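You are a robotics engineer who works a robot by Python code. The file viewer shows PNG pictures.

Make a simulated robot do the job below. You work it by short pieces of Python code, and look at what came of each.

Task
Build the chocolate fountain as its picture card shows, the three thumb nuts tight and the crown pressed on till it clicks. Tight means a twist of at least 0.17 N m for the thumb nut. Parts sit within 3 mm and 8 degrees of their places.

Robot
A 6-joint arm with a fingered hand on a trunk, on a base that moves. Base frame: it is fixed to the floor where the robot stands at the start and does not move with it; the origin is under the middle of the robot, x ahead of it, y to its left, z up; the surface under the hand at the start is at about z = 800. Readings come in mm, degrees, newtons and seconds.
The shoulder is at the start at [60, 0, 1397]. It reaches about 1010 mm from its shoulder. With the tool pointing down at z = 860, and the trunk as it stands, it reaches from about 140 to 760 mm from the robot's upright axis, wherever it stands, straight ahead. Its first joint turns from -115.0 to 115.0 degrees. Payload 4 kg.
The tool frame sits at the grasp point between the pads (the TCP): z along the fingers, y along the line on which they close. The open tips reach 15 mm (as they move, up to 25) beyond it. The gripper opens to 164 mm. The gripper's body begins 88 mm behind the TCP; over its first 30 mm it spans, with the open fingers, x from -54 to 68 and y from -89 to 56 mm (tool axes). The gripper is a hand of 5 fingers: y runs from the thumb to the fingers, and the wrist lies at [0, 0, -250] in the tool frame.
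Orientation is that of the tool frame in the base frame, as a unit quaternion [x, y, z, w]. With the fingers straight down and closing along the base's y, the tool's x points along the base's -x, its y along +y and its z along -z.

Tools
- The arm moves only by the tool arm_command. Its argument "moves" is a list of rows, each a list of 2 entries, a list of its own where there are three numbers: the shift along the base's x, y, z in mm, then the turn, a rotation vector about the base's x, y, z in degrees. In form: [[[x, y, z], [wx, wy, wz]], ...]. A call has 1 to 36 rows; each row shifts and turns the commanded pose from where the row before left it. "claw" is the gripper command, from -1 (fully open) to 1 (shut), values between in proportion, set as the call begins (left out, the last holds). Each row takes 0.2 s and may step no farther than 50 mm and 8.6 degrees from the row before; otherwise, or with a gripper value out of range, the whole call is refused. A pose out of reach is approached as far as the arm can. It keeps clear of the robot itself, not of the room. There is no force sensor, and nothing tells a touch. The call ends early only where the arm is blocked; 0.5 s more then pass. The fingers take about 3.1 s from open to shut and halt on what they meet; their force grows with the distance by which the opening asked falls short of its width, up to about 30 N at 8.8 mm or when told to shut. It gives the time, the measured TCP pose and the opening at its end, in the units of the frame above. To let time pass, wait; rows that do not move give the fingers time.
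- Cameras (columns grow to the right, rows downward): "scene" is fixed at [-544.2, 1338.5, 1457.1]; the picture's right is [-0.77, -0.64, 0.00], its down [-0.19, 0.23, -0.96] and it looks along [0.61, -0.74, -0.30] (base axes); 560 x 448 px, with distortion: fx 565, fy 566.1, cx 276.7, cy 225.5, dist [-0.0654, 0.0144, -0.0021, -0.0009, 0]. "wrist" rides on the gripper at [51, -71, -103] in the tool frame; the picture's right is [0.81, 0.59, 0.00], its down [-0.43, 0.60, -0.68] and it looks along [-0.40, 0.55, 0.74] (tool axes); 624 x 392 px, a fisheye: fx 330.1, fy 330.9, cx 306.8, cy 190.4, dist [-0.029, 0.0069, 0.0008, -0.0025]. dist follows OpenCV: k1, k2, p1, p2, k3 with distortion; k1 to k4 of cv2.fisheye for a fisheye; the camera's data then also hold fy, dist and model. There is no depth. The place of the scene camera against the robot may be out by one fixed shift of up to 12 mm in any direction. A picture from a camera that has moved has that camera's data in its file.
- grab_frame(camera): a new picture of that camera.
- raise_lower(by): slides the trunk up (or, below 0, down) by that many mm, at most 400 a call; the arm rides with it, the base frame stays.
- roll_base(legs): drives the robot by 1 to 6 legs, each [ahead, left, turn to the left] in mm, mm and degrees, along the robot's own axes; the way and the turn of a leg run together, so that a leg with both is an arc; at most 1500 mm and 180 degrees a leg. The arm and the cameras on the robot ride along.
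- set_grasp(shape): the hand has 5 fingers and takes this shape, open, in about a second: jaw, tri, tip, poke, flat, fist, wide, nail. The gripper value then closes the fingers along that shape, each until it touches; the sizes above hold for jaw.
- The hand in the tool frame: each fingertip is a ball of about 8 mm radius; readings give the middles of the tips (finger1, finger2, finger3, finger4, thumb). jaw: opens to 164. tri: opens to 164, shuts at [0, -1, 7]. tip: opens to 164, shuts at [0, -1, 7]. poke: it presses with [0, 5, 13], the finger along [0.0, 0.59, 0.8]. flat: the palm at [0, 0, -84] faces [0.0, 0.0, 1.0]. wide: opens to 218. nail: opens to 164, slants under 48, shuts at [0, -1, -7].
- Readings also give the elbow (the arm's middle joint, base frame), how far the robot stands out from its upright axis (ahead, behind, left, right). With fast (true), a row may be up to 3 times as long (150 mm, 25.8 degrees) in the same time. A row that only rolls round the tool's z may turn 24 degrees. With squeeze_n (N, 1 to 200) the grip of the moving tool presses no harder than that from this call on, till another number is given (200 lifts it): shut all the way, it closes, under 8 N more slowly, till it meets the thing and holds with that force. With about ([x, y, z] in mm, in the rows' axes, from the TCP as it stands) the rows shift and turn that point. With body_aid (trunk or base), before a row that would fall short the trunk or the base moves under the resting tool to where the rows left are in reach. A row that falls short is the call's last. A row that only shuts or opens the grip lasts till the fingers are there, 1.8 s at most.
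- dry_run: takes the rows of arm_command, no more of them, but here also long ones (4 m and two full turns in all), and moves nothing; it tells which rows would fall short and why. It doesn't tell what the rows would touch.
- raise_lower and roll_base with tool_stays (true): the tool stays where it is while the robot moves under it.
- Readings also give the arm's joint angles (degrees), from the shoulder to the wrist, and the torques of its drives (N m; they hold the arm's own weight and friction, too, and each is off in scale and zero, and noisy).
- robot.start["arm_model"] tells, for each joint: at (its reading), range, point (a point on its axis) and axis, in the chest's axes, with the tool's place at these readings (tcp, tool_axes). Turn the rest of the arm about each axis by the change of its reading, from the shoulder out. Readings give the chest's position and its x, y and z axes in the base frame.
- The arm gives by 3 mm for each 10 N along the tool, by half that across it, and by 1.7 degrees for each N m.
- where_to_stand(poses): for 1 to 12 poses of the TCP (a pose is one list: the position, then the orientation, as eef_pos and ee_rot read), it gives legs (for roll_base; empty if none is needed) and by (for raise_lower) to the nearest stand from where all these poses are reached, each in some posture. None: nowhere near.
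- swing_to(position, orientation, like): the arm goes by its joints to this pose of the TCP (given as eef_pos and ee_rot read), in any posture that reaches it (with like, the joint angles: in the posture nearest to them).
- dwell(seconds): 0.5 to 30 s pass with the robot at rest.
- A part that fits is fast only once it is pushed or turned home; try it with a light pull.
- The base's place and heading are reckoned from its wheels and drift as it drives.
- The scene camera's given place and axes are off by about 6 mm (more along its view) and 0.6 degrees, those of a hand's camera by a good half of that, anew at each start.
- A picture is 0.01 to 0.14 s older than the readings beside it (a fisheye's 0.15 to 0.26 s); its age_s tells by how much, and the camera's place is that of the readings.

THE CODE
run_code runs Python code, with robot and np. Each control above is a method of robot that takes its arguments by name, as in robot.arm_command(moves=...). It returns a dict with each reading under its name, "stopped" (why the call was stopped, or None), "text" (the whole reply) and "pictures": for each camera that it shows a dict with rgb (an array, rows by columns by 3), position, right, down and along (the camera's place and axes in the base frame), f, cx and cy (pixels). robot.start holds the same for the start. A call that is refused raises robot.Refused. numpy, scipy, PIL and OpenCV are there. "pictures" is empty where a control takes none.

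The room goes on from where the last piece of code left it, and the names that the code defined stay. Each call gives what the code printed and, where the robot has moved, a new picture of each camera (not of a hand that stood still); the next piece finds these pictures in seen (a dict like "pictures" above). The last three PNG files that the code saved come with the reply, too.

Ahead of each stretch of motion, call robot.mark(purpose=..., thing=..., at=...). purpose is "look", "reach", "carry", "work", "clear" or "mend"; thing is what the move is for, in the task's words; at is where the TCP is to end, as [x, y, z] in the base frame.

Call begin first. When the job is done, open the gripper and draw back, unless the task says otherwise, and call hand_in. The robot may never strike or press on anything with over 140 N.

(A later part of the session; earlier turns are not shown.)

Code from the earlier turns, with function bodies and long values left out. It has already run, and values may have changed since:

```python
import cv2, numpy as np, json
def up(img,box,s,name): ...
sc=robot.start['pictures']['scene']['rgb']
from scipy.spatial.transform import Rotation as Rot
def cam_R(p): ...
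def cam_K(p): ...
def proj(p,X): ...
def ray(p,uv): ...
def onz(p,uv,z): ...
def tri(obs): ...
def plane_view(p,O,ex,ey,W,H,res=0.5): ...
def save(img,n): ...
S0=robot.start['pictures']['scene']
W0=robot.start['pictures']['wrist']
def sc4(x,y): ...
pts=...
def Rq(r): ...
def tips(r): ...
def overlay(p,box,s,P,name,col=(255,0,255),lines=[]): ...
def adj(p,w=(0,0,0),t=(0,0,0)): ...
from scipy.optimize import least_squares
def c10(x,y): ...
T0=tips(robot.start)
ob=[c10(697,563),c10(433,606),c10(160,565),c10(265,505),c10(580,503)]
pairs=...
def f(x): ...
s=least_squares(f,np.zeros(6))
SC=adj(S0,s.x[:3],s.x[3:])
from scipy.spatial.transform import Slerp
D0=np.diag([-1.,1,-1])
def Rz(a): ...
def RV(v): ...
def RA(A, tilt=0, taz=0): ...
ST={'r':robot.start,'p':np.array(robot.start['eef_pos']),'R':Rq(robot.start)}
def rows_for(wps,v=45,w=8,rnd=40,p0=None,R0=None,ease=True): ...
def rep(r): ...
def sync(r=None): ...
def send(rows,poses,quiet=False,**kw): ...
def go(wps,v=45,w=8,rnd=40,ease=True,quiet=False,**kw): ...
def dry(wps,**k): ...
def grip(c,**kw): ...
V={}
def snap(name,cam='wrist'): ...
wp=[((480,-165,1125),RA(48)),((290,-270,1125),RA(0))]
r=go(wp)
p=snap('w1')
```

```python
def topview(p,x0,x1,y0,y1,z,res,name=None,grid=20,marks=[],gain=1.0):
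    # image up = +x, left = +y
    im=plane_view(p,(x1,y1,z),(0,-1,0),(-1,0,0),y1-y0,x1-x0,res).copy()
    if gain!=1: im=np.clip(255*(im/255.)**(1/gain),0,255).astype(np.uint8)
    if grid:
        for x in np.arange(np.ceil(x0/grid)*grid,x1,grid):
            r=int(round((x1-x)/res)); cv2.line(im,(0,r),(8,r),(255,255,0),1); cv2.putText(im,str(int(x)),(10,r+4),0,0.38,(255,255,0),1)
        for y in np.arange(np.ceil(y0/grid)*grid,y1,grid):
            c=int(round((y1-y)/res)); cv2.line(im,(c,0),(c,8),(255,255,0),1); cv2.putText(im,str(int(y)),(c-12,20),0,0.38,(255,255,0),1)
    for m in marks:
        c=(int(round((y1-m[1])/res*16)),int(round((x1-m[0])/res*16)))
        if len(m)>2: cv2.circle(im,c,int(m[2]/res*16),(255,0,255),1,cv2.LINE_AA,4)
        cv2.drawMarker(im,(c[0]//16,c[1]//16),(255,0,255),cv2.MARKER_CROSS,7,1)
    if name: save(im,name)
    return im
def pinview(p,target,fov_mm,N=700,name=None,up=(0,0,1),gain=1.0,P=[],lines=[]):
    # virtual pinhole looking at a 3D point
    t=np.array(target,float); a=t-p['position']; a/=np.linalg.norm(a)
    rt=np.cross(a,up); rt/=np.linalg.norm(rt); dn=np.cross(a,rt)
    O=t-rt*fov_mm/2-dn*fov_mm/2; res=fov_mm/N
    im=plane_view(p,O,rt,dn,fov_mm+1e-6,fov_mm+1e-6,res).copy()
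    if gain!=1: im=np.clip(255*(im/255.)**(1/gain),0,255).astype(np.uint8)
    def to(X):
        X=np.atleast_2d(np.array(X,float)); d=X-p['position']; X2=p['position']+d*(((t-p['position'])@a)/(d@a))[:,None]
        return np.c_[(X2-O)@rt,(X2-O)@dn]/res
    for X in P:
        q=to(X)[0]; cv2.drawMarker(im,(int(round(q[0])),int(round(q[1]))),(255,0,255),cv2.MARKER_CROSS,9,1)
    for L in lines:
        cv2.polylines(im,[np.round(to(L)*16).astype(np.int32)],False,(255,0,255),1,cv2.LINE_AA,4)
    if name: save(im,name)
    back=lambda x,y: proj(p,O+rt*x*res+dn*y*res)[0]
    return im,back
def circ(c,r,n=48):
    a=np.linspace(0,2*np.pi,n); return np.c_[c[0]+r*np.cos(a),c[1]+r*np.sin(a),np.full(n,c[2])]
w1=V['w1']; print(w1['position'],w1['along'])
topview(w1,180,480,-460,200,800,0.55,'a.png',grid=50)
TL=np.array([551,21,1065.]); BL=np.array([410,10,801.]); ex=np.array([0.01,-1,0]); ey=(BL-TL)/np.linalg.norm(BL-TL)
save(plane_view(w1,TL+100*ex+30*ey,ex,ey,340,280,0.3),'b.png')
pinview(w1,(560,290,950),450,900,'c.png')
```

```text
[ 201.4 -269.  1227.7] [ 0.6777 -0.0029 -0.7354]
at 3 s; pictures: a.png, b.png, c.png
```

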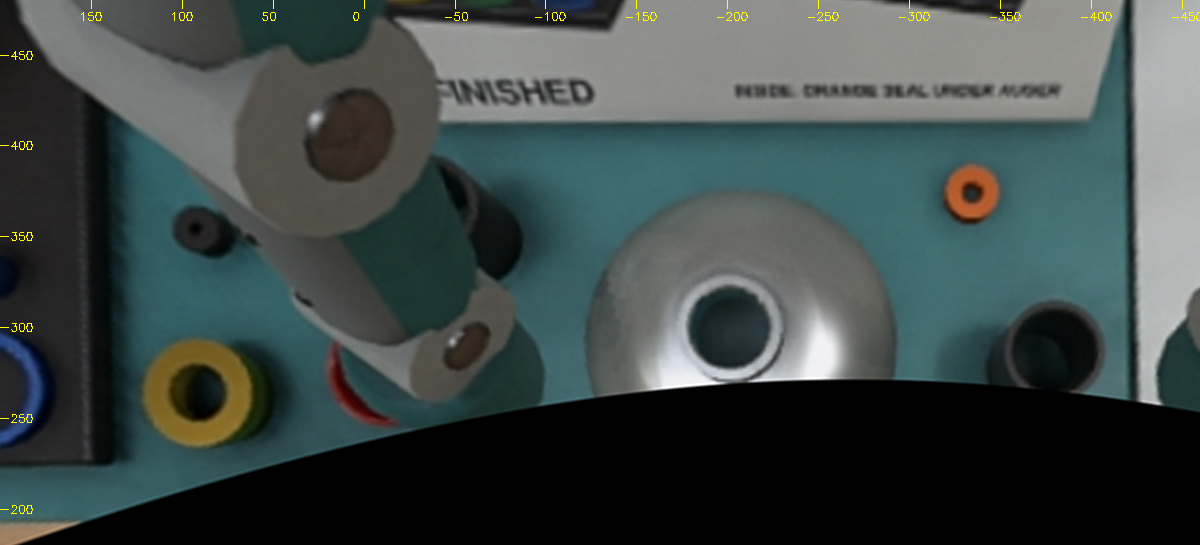

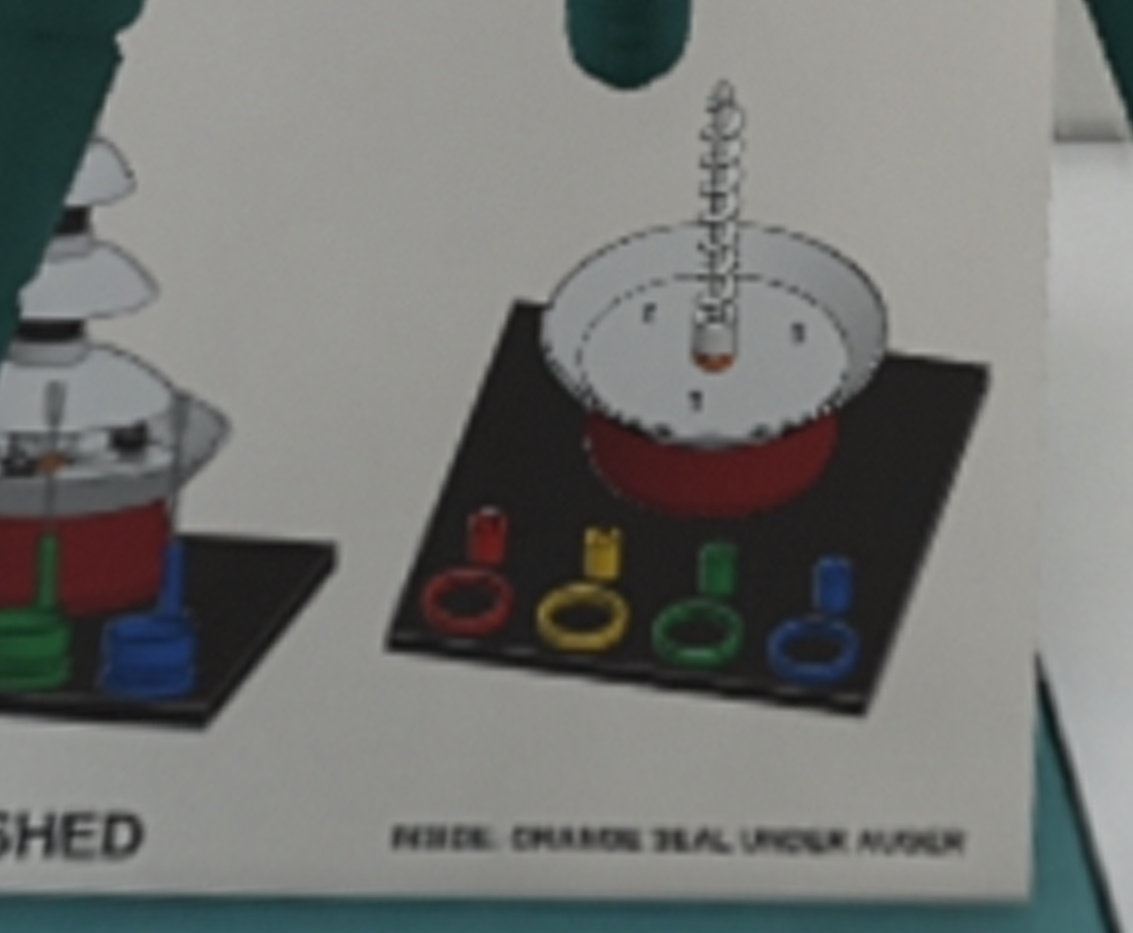

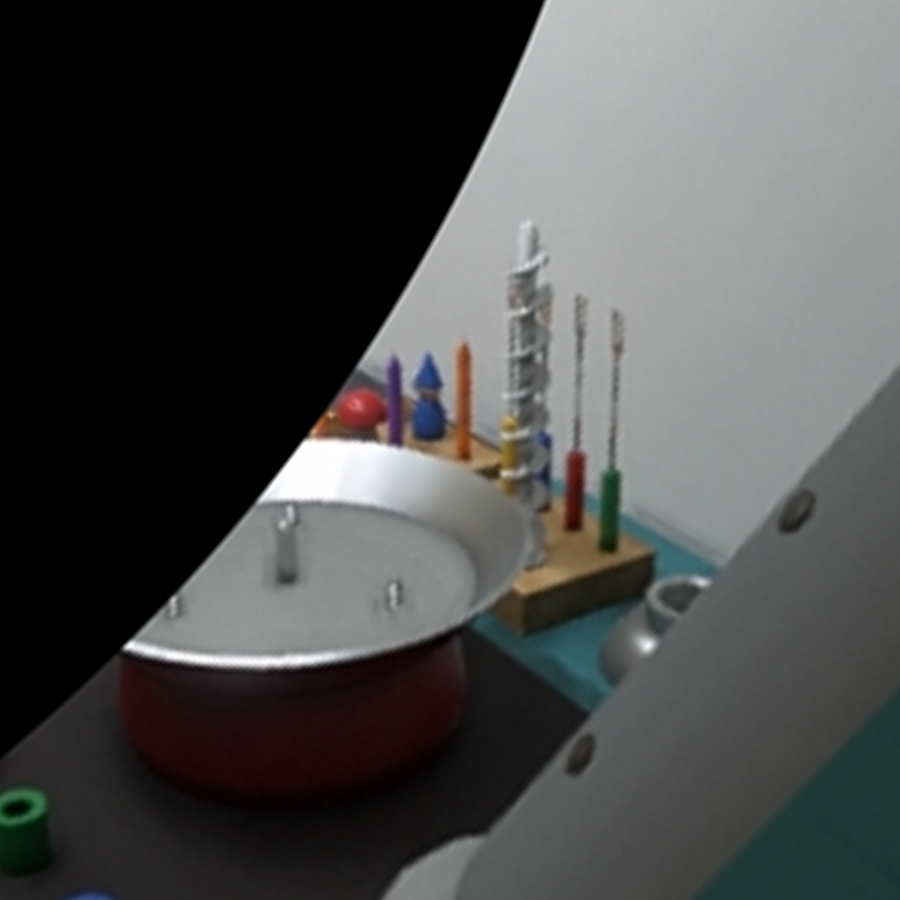

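```python
def cw(w): return float(np.clip(1-2*w/164,-1,1))
for n in('w0','w1'):
    p=V[n]; r=p['r']; R=Rq(r); print(R.T@(p['position']-r['eef_pos']), np.round(cam_R(p)@R,4).tolist())
robot.mark(purpose='reach',thing='seal',at=[365,-333,885])
r=go([((345,-320,990),None),((365,-333,885),None)],claw=cw(70)); print(r['fingertips'])
p=snap('w2'); snap('s2','scene')
def show(p,name='a.png',s=2,gain=1.0):
    im=cv2.resize(p['rgb'][::-1,::-1],None,fx=s,fy=s,interpolation=cv2.INTER_CUBIC)
    if gain!=1: im=np.clip(255*(im/255.)**(1/gain),0,255).astype(np.uint8)
    save(im,name)
r=p['r']; R=Rq(r); print(R.T@(p['position']-r['eef_pos']), np.round(cam_R(p)@R,4).tolist())
topview(p,330,430,-400,-270,810,0.2,'a.png',grid=10)
```

```text
[  50.83989846  -69.8984601  -101.3       ] [[0.8074, 0.5899, 0.0003], [-0.4337, 0.594, -0.6775], [-0.3999, 0.5469, 0.7355]]
[  51.4627576   -69.29130343 -102.80267433] [[0.8095, 0.5871, -0.0023], [-0.433, 0.5944, -0.6777], [-0.3966, 0.5496, 0.7354]]
t 5.2 pos [362.7, -335.0, 883.2] err [-2.3 -2.  -1.8] [-0.2  0.1 -0.2] grip 69.4 stop None
  J [47.7, 63.0, 0.0, 105.6, -1.0, 11.2, -82.6] T [-0.3, -21.54, -0.37, -3.49, -0.08, 0.03, -0.06]
[[41.3, -12.5, 7.3], [24.7, 33.7, 6.7], [-25.2, 35.4, 7.0], [-41.2, -13.3, 7.1], [0.1, -43.1, 6.3]]
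[  52.80558146  -68.42095055 -101.45321135] [[0.8089, 0.588, 0.0006], [-0.4328, 0.596, -0.6763], [-0.3981, 0.5468, 0.7366]]
at 5 s; pictures: scene, wrist, a.png
```

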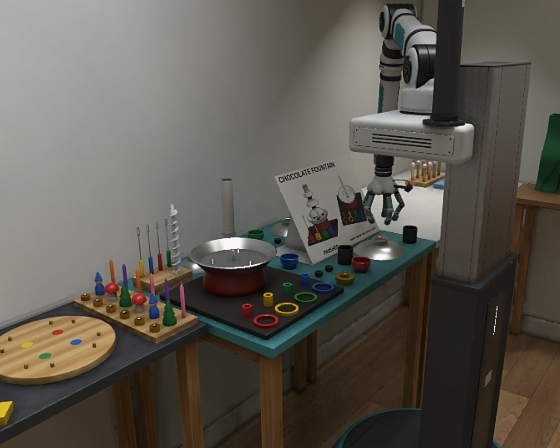

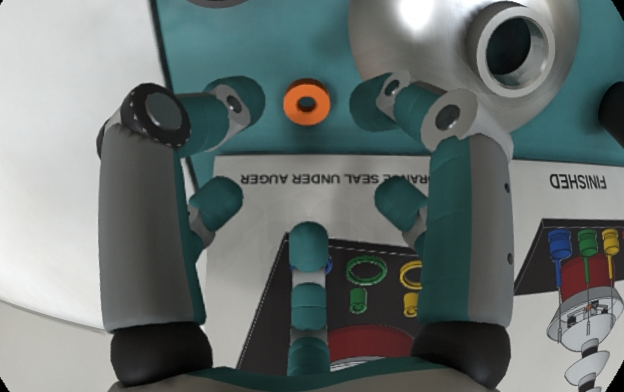

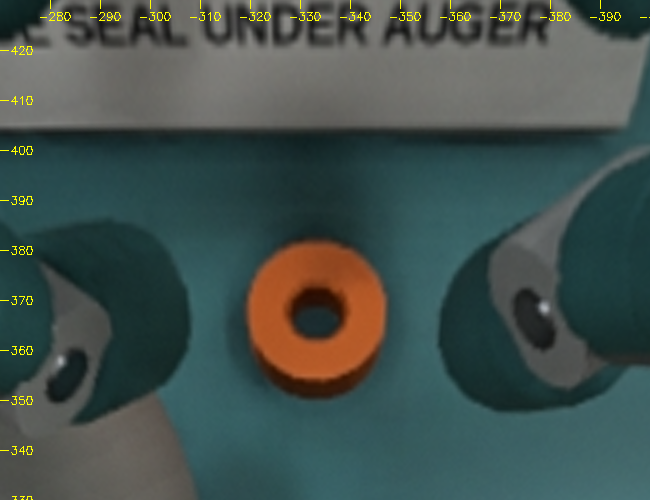

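```python
from scipy.ndimage import map_coordinates, gaussian_filter1d
CAL={'w':np.zeros(6),'s':np.r_[s.x]}   # wrist: rot (deg, camera axes), shift (mm, camera axes)
DV={}
def cam(name,cal=None,dv=None):
    p=V[name]; cal=cal or CAL
    if p['model']!='fisheye': return adj(p,cal['s'][:3],cal['s'][3:6])
    C=cam_R(p); U,_,Vt=np.linalg.svd(C); C=U@Vt
    q=dict(p); q['right'],q['down'],q['along']=C
    q=adj(q,C.T@cal['w'][:3],C.T@cal['w'][3:6])
    d=DV.get(name) if dv is None else dv
    if d is not None: q=adj(q,d[:3],d[3:6])
    return q
def sample(p,X):
    uv=proj(p,X); im=p['rgb'].astype(float)
    return np.stack([map_coordinates(im[...,k],[uv[:,1],uv[:,0]],order=3 if False else 1,mode='nearest') for k in range(3)],1),uv
def edges(p,c,r,arcs=[(0,360)],sr=2.0,step=8,pol=0,ch=None,thr=3):
    out=[]
    for a0,a1 in arcs:
        for a in np.radians(np.arange(a0,a1,step)):
            d=np.array([np.cos(a),np.sin(a),0]); X0=np.array(c,float)+r*d
            u=proj(p,[X0,X0+d]); pxmm=np.linalg.norm(u[1]-u[0]); h=0.1/pxmm
            m=int(sr/h); t=np.arange(-m-25,m+26)*h
            col,uv=sample(p,X0+t[:,None]*d)
            if uv.min()<0 or uv[:,0].max()>p['rgb'].shape[1]-1 or uv[:,1].max()>p['rgb'].shape[0]-1: continue
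            g=gaussian_filter1d(col,6,axis=0,order=1)*10
            if ch is not None: g=g@np.array(ch,float); g=np.abs(g) if pol==0 else g*pol
            elif pol: g=g.mean(1)*pol
            else: g=np.linalg.norm(g,axis=1)/1.7
            g2=g[25:-25]; k=int(np.argmax(g2))
            if k in(0,len(g2)-1) or g2[k]<thr: continue
            out.append(uv[25+k])
    return np.array(out)
def fit2d(P,r=None):
    c0=P.mean(0); r0=np.linalg.norm(P-c0,axis=1).mean()
    if r is None:
        A=np.c_[2*P,np.ones(len(P))]; x=np.linalg.lstsq(A,(P**2).sum(1),rcond=None)[0]; c0=x[:2]; r0=np.sqrt(x[2]+c0@c0)
    f=lambda x: np.linalg.norm(P-x[:2],axis=1)-(x[2] if r is None else r)
    s=least_squares(f,np.r_[c0,r0],loss='soft_l1',f_scale=0.15); res=f(s.x)
    return s.x[:2],(s.x[2] if r is None else r),res
def fitc(name,c,r,it=2,fixr=False,**k):
    p=cam(name); c=np.array(c,float)
    for i in range(it):
        uv=edges(p,c,r,**k); P=onz(p,uv,c[2])[:,:2]
        if fixr:
            f=lambda x: np.linalg.norm(P-x,axis=1)-r
            c2=least_squares(f,c[:2],loss='soft_l1',f_scale=0.15).x; res=f(c2)
        else: c2,r,res=fit2d(P)
        c=np.r_[c2,c[2]]; k['sr']=min(k.get('sr',2.0),1.2)
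    mad=max(np.median(np.abs(res))*1.48,0.05); ok=np.abs(res)<3*mad
    print(name,'c',np.round(c,2),'r',round(r,2),'n',ok.sum(),'/',len(ok),'mad',round(mad,2))
    return uv[ok],c,r
OBS={}   # feature -> {view: uv (1,2) or edge points}
FE={}    # feature -> params [x,y,z] or [x,y,z,r]
def res_feat(p,x,uv):
    if len(x)==3: return ((proj(p,x)-uv).ravel())/0.6
    P=onz(p,uv,x[2]); d=P[:,:2]-x[:2]; n=np.linalg.norm(d,axis=1)
    Q=np.c_[x[:2]+d/n[:,None]*x[3],np.full(len(n),x[2])]
    tn=np.c_[-d[:,1]/n,d[:,0]/n,0*n]; u0=proj(p,Q); t=proj(p,Q+0.1*tn)-u0; t/=np.linalg.norm(t,axis=1)[:,None]
    e=uv-u0; return (e[:,0]*t[:,1]-e[:,1]*t[:,0])/0.3*np.sqrt(min(1,6/len(n)))
def solve(fn,views=None,fix={}):
    ob={v:u for v,u in OBS[fn].items() if views is None or v in views}; cs={v:cam(v) for v in ob}
    def f(x): return np.concatenate([res_feat(cs[v],x,u) for v,u in ob.items()]+[[(x[i]-val)*100 for i,val in fix.items()]])
    s=least_squares(f,FE[fn],loss='soft_l1'); FE[fn]=s.x
    print(fn,np.round(s.x,2),{v:round(float(np.sqrt(np.mean(res_feat(cs[v],s.x,u)**2))),2) for v,u in ob.items()}); return s.x
def addc(fn,name,c,r,**k):
    uv,c,r=fitc(name,c,r,**k); OBS.setdefault(fn,{})[name]=uv; FE.setdefault(fn,np.r_[c,r]); return c,r
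addc('seal_o','w2',(368,-333,810),14,ch=(1,0,0),pol=-1)
addc('seal_o','w1',(369.5,-333,810),14,ch=(1,0,0),pol=-1)
addc('seal_i','w2',(368,-333,810),5.7,ch=(1,0,0),pol=1)
addc('seal_i','w1',(369.5,-333,810),5.7,ch=(1,0,0),pol=1)
solve('seal_o'); solve('seal_i')
a=topview(cam('w2'),240,340,-260,-160,840,0.2,grid=10); b=topview(cam('w1'),240,340,-260,-160,840,0.2,grid=10)
save(np.hstack([a,b]),'a.png')
show(V['w2'],'b.png')
```

```text
w2 c [ 367.97 -333.25  810.  ] r 13.89 n 44 / 45 mad 0.12
w1 c [ 370.67 -333.05  810.  ] r 14.09 n 45 / 45 mad 0.21
w2 c [ 367.34 -333.34  810.  ] r 5.49 n 44 / 45 mad 0.18
w1 c [ 370.14 -332.97  810.  ] r 5.56 n 45 / 45 mad 0.2
seal_o [ 373.1  -333.45  800.57   14.63] {'w2': 0.42, 'w1': 1.03}
seal_i [ 373.36 -333.6   798.85    5.86] {'w2': 0.46, 'w1': 0.98}
at 5 s; pictures: a.png, b.png
```

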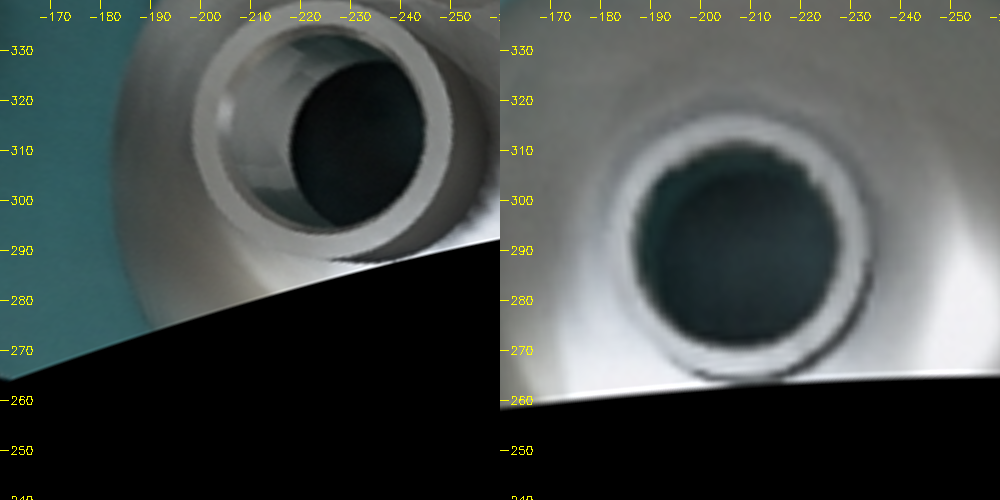

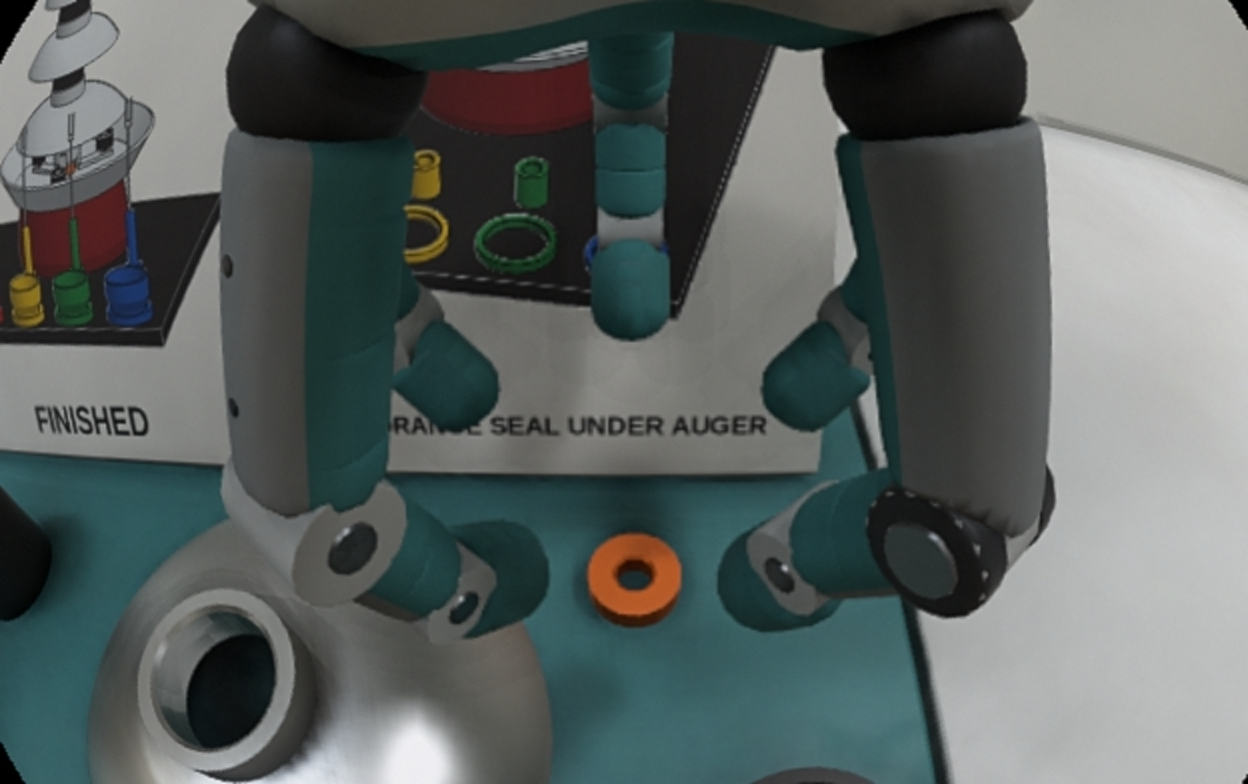

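```python
ims=[cv2.resize(V[n]['rgb'][190:290,330:440],None,fx=5,fy=5,interpolation=cv2.INTER_CUBIC) for n in('s0','s1','s2')]
save(np.hstack(ims),'a.png')
a=topview(cam('w2'),180,420,-440,-40,800,0.4,grid=20); b=topview(cam('w1'),180,420,-440,-40,800,0.4,grid=20)
save(np.vstack([a,b]),'b.png')
print(V['w2']['position'],V['w2']['along'],V['w2']['age_s'])
```

```text
[ 276.5 -331.9  984.8] [ 0.675  -0.0051 -0.7378] 0.221
at 5 s; pictures: a.png, b.png
```

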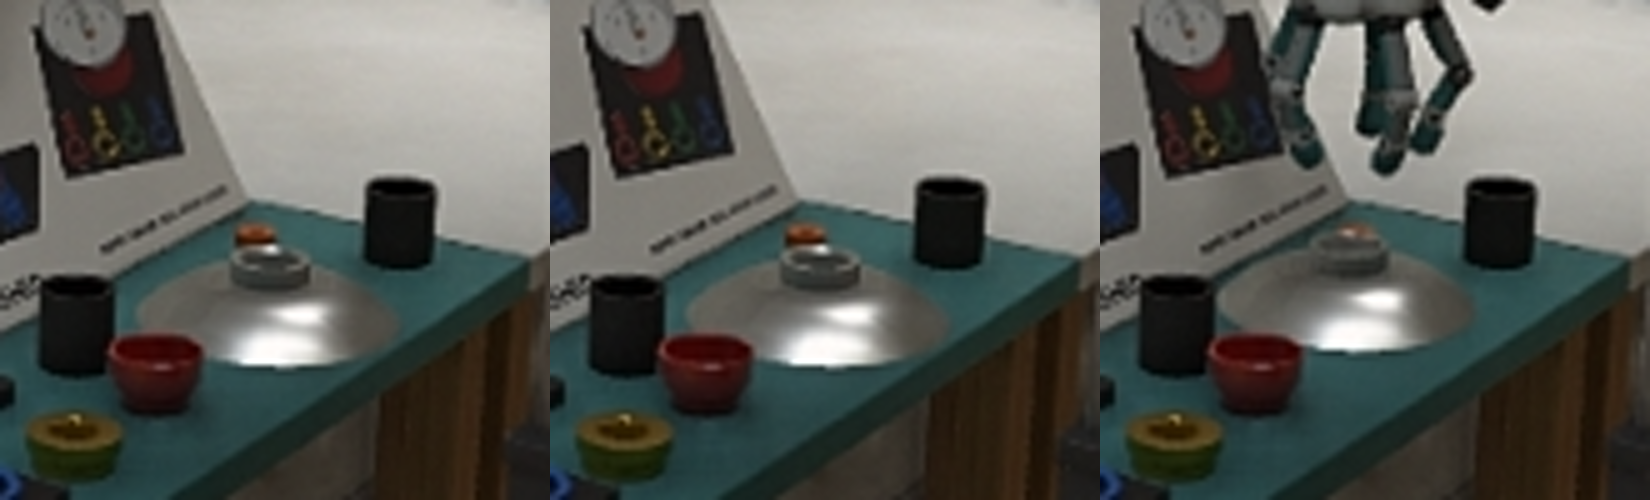

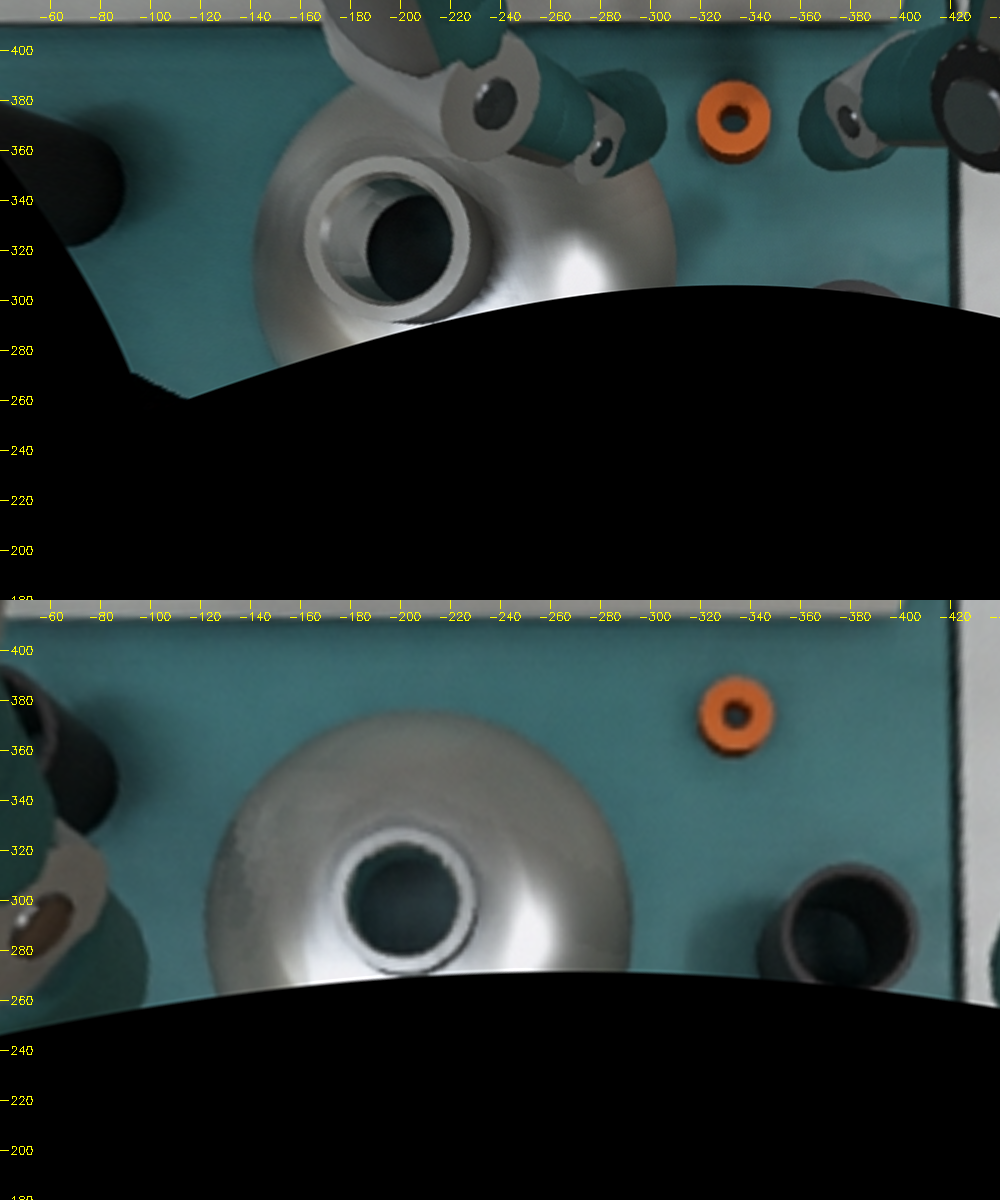

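```python
def ballsil(p,c,r,n=40):
    a=np.array(c)-p['position']; d=np.linalg.norm(a); a/=d; u=np.cross(a,p['down']); u/=np.linalg.norm(u); v=np.cross(a,u)
    t=np.linspace(0,2*np.pi,n); rr=r*np.sqrt(1-(r/d)**2)
    return np.array(c)-a*r*r/d+rr*(np.cos(t)[:,None]*u+np.sin(t)[:,None]*v)
# tool-frame camera model: mean of the readings
def toolcam(p,pos=None):
    q=dict(p); R=Rq(p['r']); q['position']=R.T@(p['position']-p['r']['eef_pos']) if pos is None else np.array(pos)
    for k in('right','down','along'): q[k]=R.T@p[k]
    return q
q=toolcam(V['w2'],(51.7,-69.2,-101.9))
ang=np.radians([-18,54,126,198,270]); 
def ideal(w,z=7): return np.c_[(w/2+8)*np.cos(ang),(w/2+8)*np.sin(ang),np.full(5,z)]
T=ideal(69.6); print(T)
overlay(q,(170,50,460,290),4,T,'a.png',lines=[ballsil(q,t,8) for t in T])
q=toolcam(V['w1'],(51.7,-69.2,-101.9)); T=ideal(164)
overlay(q,(270,250,350,330),8,T,'b.png',lines=[ballsil(q,t,8) for t in T])
```

```text
[[ 4.07052189e+01 -1.32259274e+01  7.00000000e+00]
 [ 2.51572088e+01  3.46259274e+01  7.00000000e+00]
 [-2.51572088e+01  3.46259274e+01  7.00000000e+00]
 [-4.07052189e+01 -1.32259274e+01  7.00000000e+00]
 [-7.86223245e-15 -4.28000000e+01  7.00000000e+00]]
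at 5 s; pictures: a.png, b.png
```

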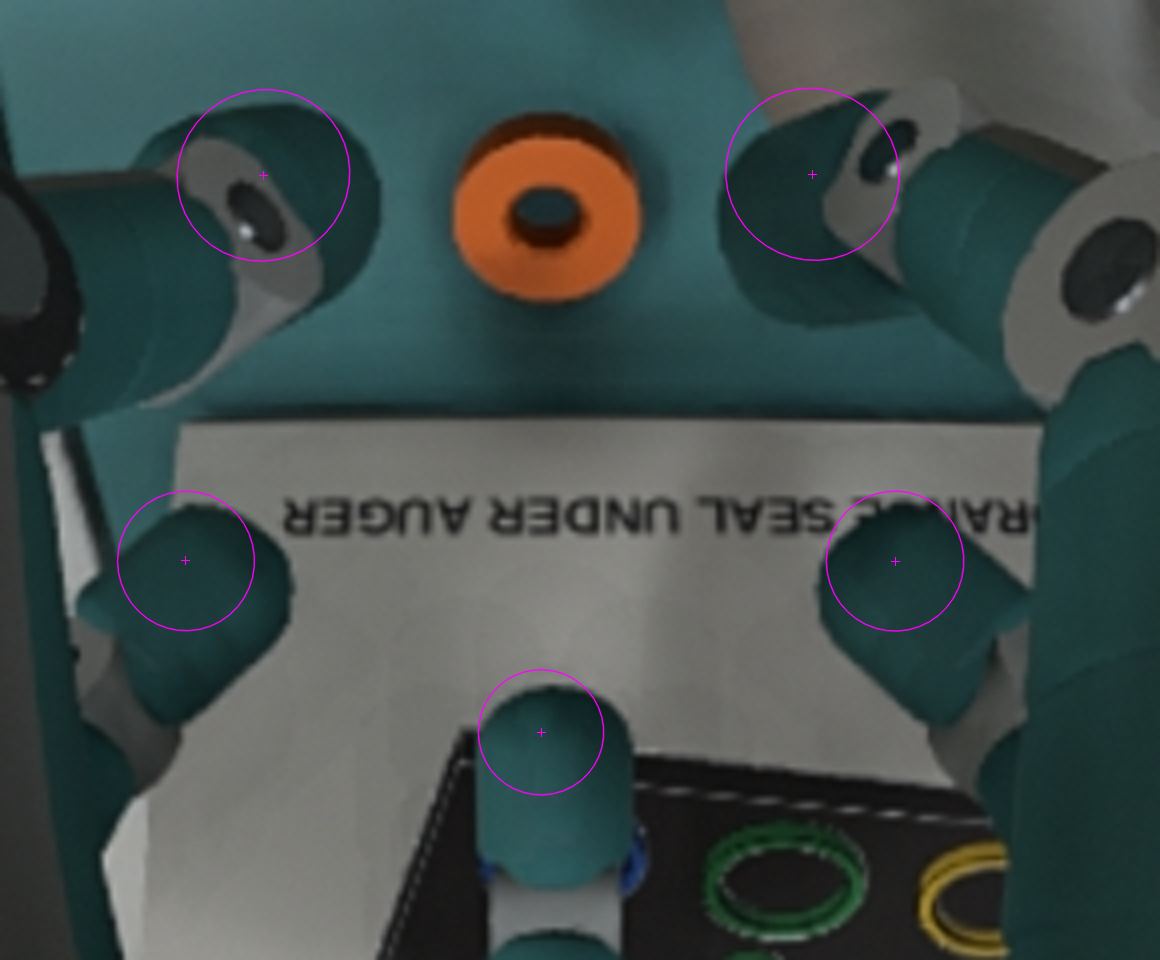

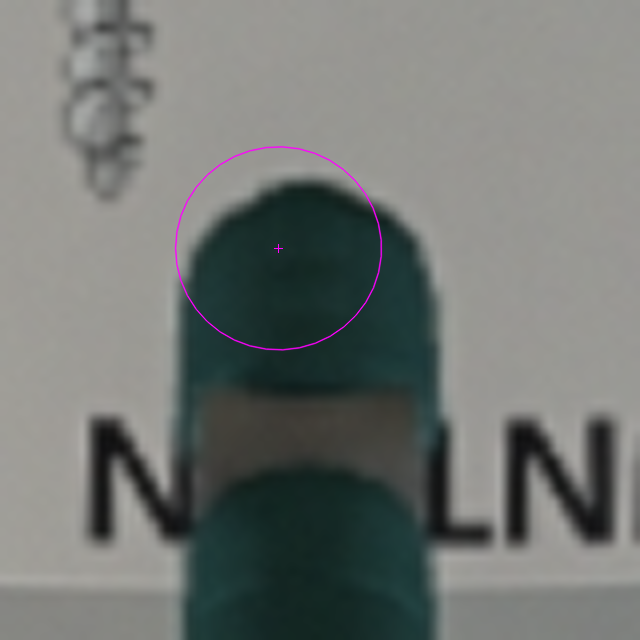

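```python
robot.mark(purpose='reach',thing='seal',at=[368,-334,818])
r=go([((369,-333.5,845),None),((369,-333.5,820),None)],v=25,claw=cw(52)); print(r['fingertips'])
p=snap('w3'); snap('s3','scene')
r=p['r']; R=Rq(r); print(R.T@(p['position']-r['eef_pos']), np.round(cam_R(p)@R,4).tolist())
topview(p,330,410,-385,-285,809,0.15,'a.png',grid=10)
up(V['s3']['rgb'],(350,190,420,260),10,'b.png')
```

```text
t 6.5 pos [367.5, -333.7, 818.2] err [-1.5 -0.2 -1.8] [-0.2 -0.1 -0.2] grip 51.8 stop None
  J [47.4, 73.0, 0.0, 97.8, -0.9, 9.0, -82.3] T [-0.26, -23.51, -0.92, -2.42, -0.03, -0.08, 0.06]
[[32.0, -10.7, 6.7], [19.1, 26.3, 6.0], [-19.1, 25.7, 6.3], [-31.8, -10.7, 6.2], [0.3, -34.1, 6.9]]
[  52.50462474  -70.76616226 -103.68015558] [[0.809, 0.5879, 0.0004], [-0.4328, 0.5962, -0.6761], [-0.3977, 0.5467, 0.7368]]
at 7 s; pictures: scene, wrist, a.png, b.png
```

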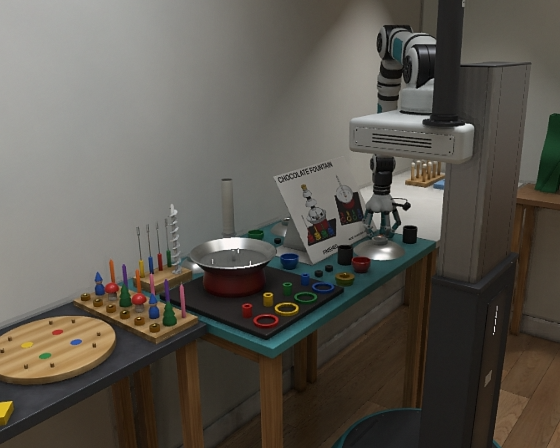

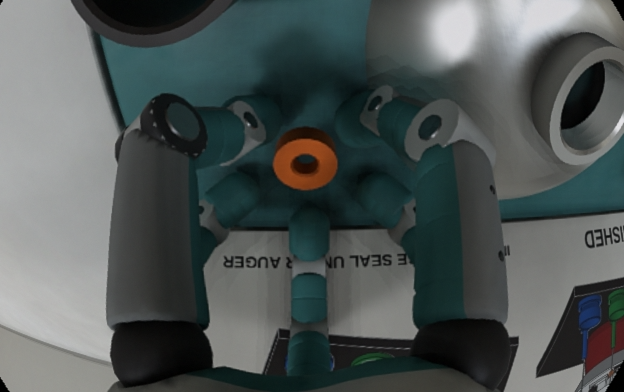

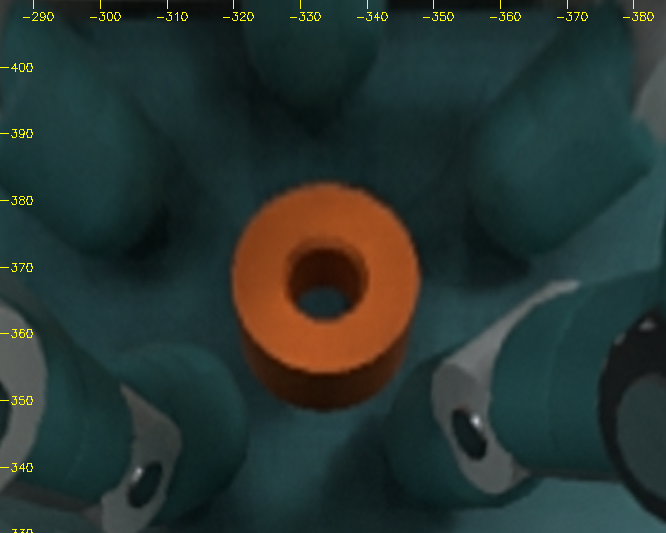

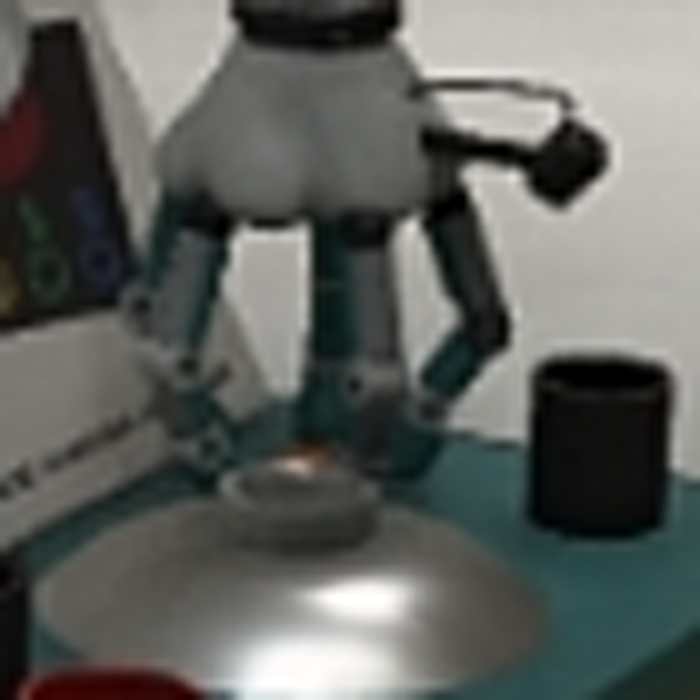

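```python
addc('seal_o','w3',(368.3,-333.7,809),14,ch=(1,0,0),pol=-1)
addc('seal_i','w3',(368.3,-333.7,809),5.8,ch=(1,0,0),pol=1)
solve('seal_o',['w2','w3']); solve('seal_i',['w2','w3'])
for z in (798,799,800): fitc('w3',(368.5,-333.7,z),14,arcs=[(125,235)],ch=(1,-1,0),pol=-1,fixr=True,thr=1,step=5)
print(V['w3']['position'])
```

```text
w3 c [ 368.29 -333.72  809.  ] r 14.07 n 45 / 45 mad 0.13
w3 c [ 367.42 -333.87  809.  ] r 5.65 n 38 / 42 mad 0.24
seal_o [ 368.81 -333.56  808.34   14.11] {'w2': 0.53, 'w3': 0.39}
seal_i [ 368.84 -333.61  807.12    5.64] {'w2': 0.46, 'w3': 0.88}
w3 c [ 369.02 -333.67  798.  ] r 14 n 22 / 22 mad 0.07
w3 c [ 368.43 -333.66  799.  ] r 14 n 22 / 22 mad 0.07
w3 c [ 367.83 -333.66  800.  ] r 14 n 22 / 22 mad 0.08
[ 279.3 -332.3  921.8]
at 7 s; pictures: none, as the robot has not moved
```

```python
r=go([((369.5,-334.7,816),None)],v=10)
p=snap('w4')
r=grip(1,squeeze_n=8)
p=snap('w5')
robot.mark(purpose='carry',thing='seal',at=[369,-335,850])
r=go([((369.5,-334.7,850),None)],v=12); print(r['fingertips'])
p=snap('w6')
save(np.hstack([cv2.resize(V[n]['rgb'][80:260,220:400],None,fx=3,fy=3,interpolation=cv2.INTER_CUBIC) for n in('w4','w5','w6')]),'a.png')
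```

```text
t 7.3 pos [367.5, -336.1, 817.4] err [-2.  -1.4  1.4] [-0.3  0.  -0.1] grip 52.2 stop None
  J [47.5, 73.4, 0.0, 97.3, -0.6, 8.9, -82.8] T [-0.57, -22.33, -0.98, -2.93, -0.06, -0.09, 0.12]
t 9.0 pos [367.7, -335.3, 815.7] err [-1.8 -0.6 -0.3] [-0.3  0.  -0.1] grip 23.4 stop None
  J [47.4, 73.5, 0.0, 97.2, -0.9, 9.1, -82.3] T [-0.49, -22.03, -0.09, -2.65, -0.17, 0.32, 0.06]
  tips [[20.0, -7.2, 7.0], [14.0, 19.2, 6.6], [-13.0, 16.6, 7.3], [-15.7, -5.1, 6.9], [0.0, -19.1, 7.2]]
t 10.3 pos [368.0, -334.7, 850.8] err [-1.5  0.   0.8] [-0.3  0.2 -0.1] grip 22.5 stop None
  J [47.3, 68.1, 0.0, 101.5, -1.1, 10.2, -82.1] T [0.59, -21.89, 0.12, -3.05, -0.11, 0.24, 0.03]
[[18.3, -6.2, 7.5], [13.3, 17.4, 6.5], [-12.0, 14.2, 5.9], [-15.4, -4.6, 5.8], [0.4, -18.3, 6.4]]
at 10 s; pictures: scene, wrist, a.png
```

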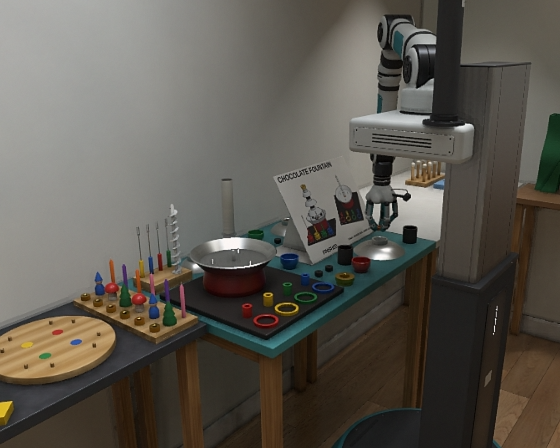

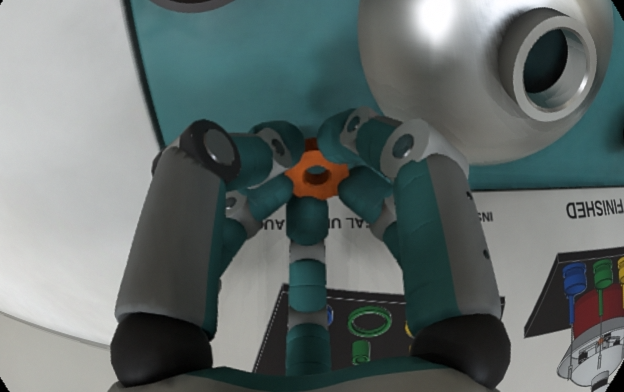

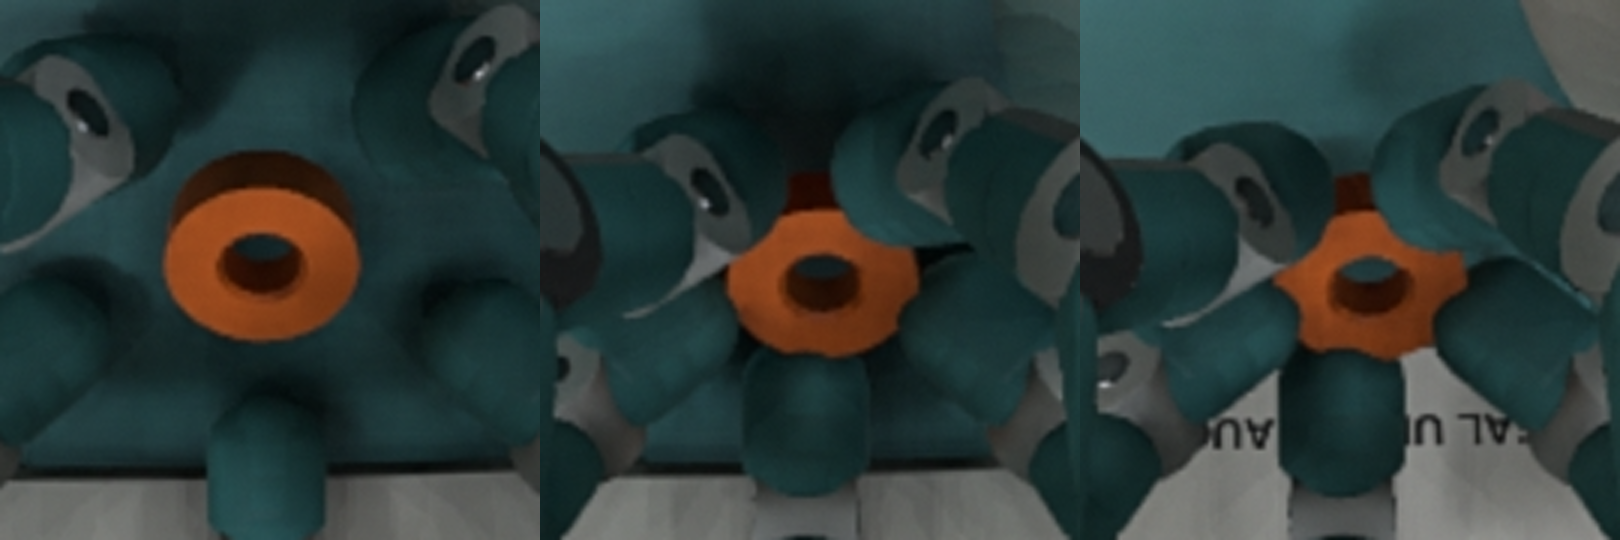

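```python
_,bk=pinview(V['w1'],(560,290,950),450,900)
def c6(x,y): return (60+(x+.5)/6-.5,170+(y+.5)/6-.5)
S=cam('s0'); w1=cam('w1')
for n,a,b in [('shaft top',c6(1038,484),bk(286,523)),('shaft bot',c6(1043,540),bk(287,578)),('stud far',c6(1071,497),bk(393,608)),('stud left',c6(914,562),bk(292,523)),('stud near',c6(1143,573),bk(174,615)),
  ('auger top',c6(672,205),bk(528,222)),('auger bot',c6(703,612),bk(530,558)),('green top',c6(651,484),bk(611,472)),('red top',c6(598,502),bk(576,453)),('green tip',c6(634,291),bk(618,310))]:
    X,e=tri([(S,a),(w1,b)]); print(n,np.round(X),e)
r=robot.dwell(seconds=0.5) if False else None
print(robot.arm_command.__doc__)
```

```text
shaft top [471. 301. 924.] [array([-1. , -1.5]), array([-0.5, -2.5])]
shaft bot [469. 299. 896.] [array([-0.9, -1.2]), array([-0.4, -2.1])]
stud far [499. 248. 894.] [array([-0.7, -1.1]), array([-0.4, -1.9])]
stud left [499. 353. 895.] [array([-1. , -1.5]), array([-0.5, -2.4])]
stud near [410. 298. 894.] [array([-1. , -1.2]), array([-0.5, -2.2])]
auger top [ 649.  353. 1036.] [array([-0.6, -1.7]), array([-0.4, -2.2])]
auger bot [652. 350. 832.] [array([-1.2, -1.9]), array([-0.5, -2.6])]
green top [700. 336. 882.] [array([-0.9, -1.7]), array([-0.4, -2.3])]
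red top [700. 370. 883.] [array([-0.9, -1.7]), array([-0.4, -2.2])]
green tip [701. 337. 982.] [array([-0.7, -1.8]), array([-0.4, -2.4])]
None
at 10 s; pictures: none, as the robot has not moved
```

```python
robot.mark(purpose='carry',thing='seal',at=[420,190,1030])
wp=[((362,-325,960),None),((350,-60,1020),RA(10)),((420,190,1030),RA(25))]
r=go(wp,v=42,rnd=70); print(r['fingertips'])
p=snap('w7'); snap('s7','scene'); show(p)
```

```text
t 14.8 pos [416.2, 188.4, 1029.8] err [-3.8 -1.6 -0.2] [-0.1 -0.1  0.1] grip 22.3 stop None
  J [-27.9, 37.0, 0.0, 125.7, -0.5, 17.2, -32.6] T [0.29, -18.26, -0.58, -4.69, -0.15, 0.01, 0.08]
[[18.7, -6.0, 6.0], [11.9, 16.2, 6.5], [-12.0, 14.2, 5.9], [-15.4, -4.6, 5.8], [-0.3, -17.3, 6.3]]
at 15 s; pictures: scene, wrist, a.png
```

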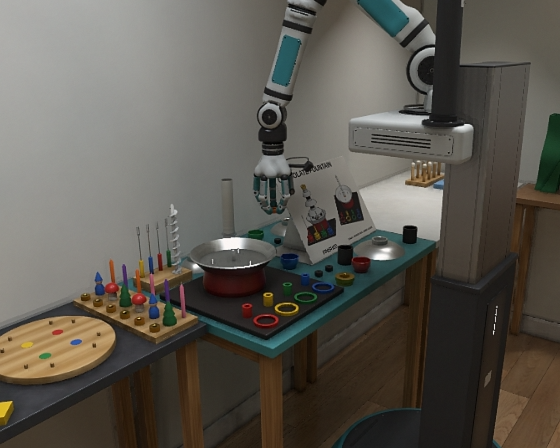

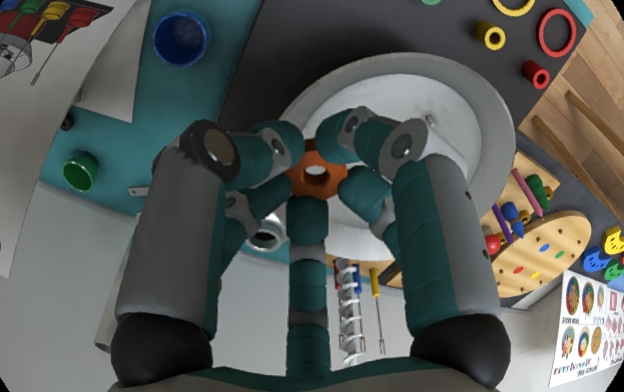

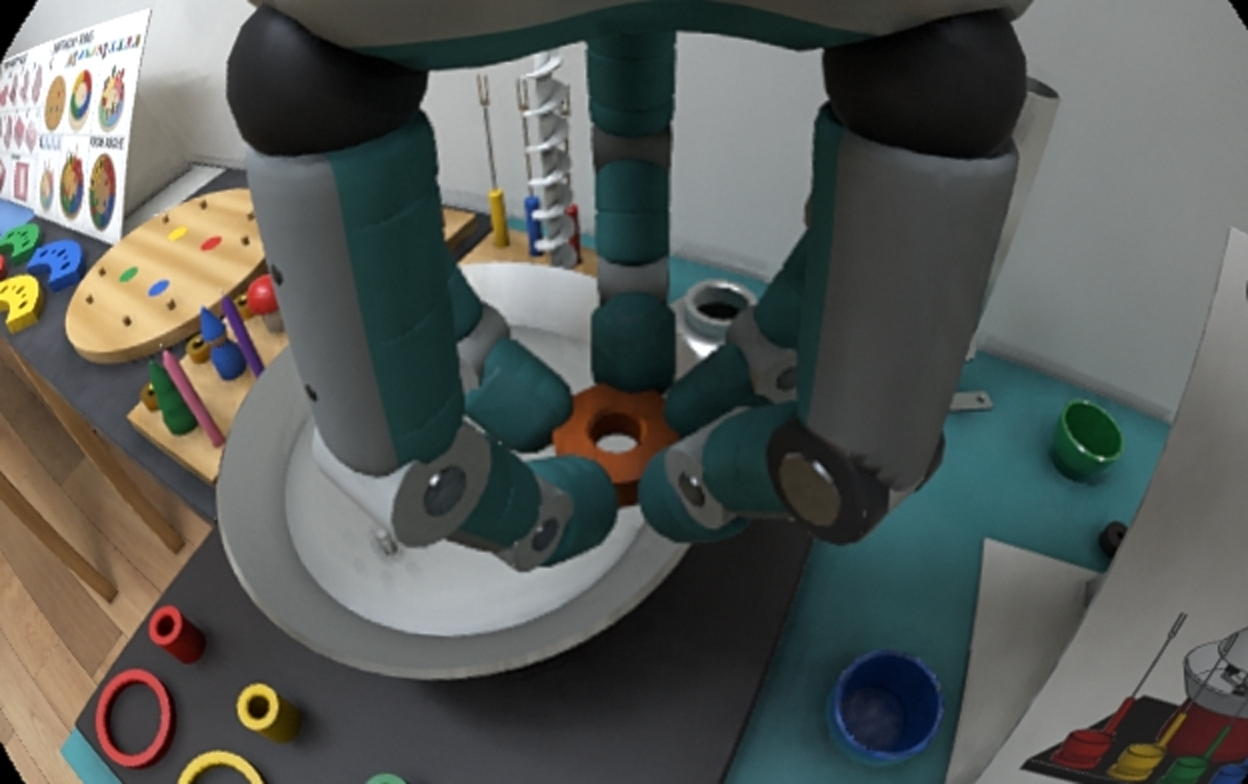

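```python
robot.mark(purpose='carry',thing='seal',at=[473,300,1010])
r=go([((474,301,1010),RA(-10))],v=35); print(r['fingertips'])
p=snap('w8'); snap('s8','scene'); show(p)
topview(cam('w8'),380,560,210,390,890,0.2,'b.png',grid=10)
```

```text
t 16.4 pos [475.4, 299.0, 1009.4] err [ 1.4 -2.  -0.6] [-0.2 -0.   0.1] grip 22.5 stop None
  J [-35.9, 48.2, 0.0, 104.5, -0.2, 27.2, 9.8] T [0.04, -23.09, -0.2, -5.09, 0.0, 0.05, 0.0]
[[18.5, -7.0, 6.6], [13.3, 18.1, 7.4], [-11.5, 15.5, 6.7], [-15.4, -4.6, 5.8], [-0.3, -17.3, 6.3]]
at 16 s; pictures: scene, wrist, a.png, b.png
```

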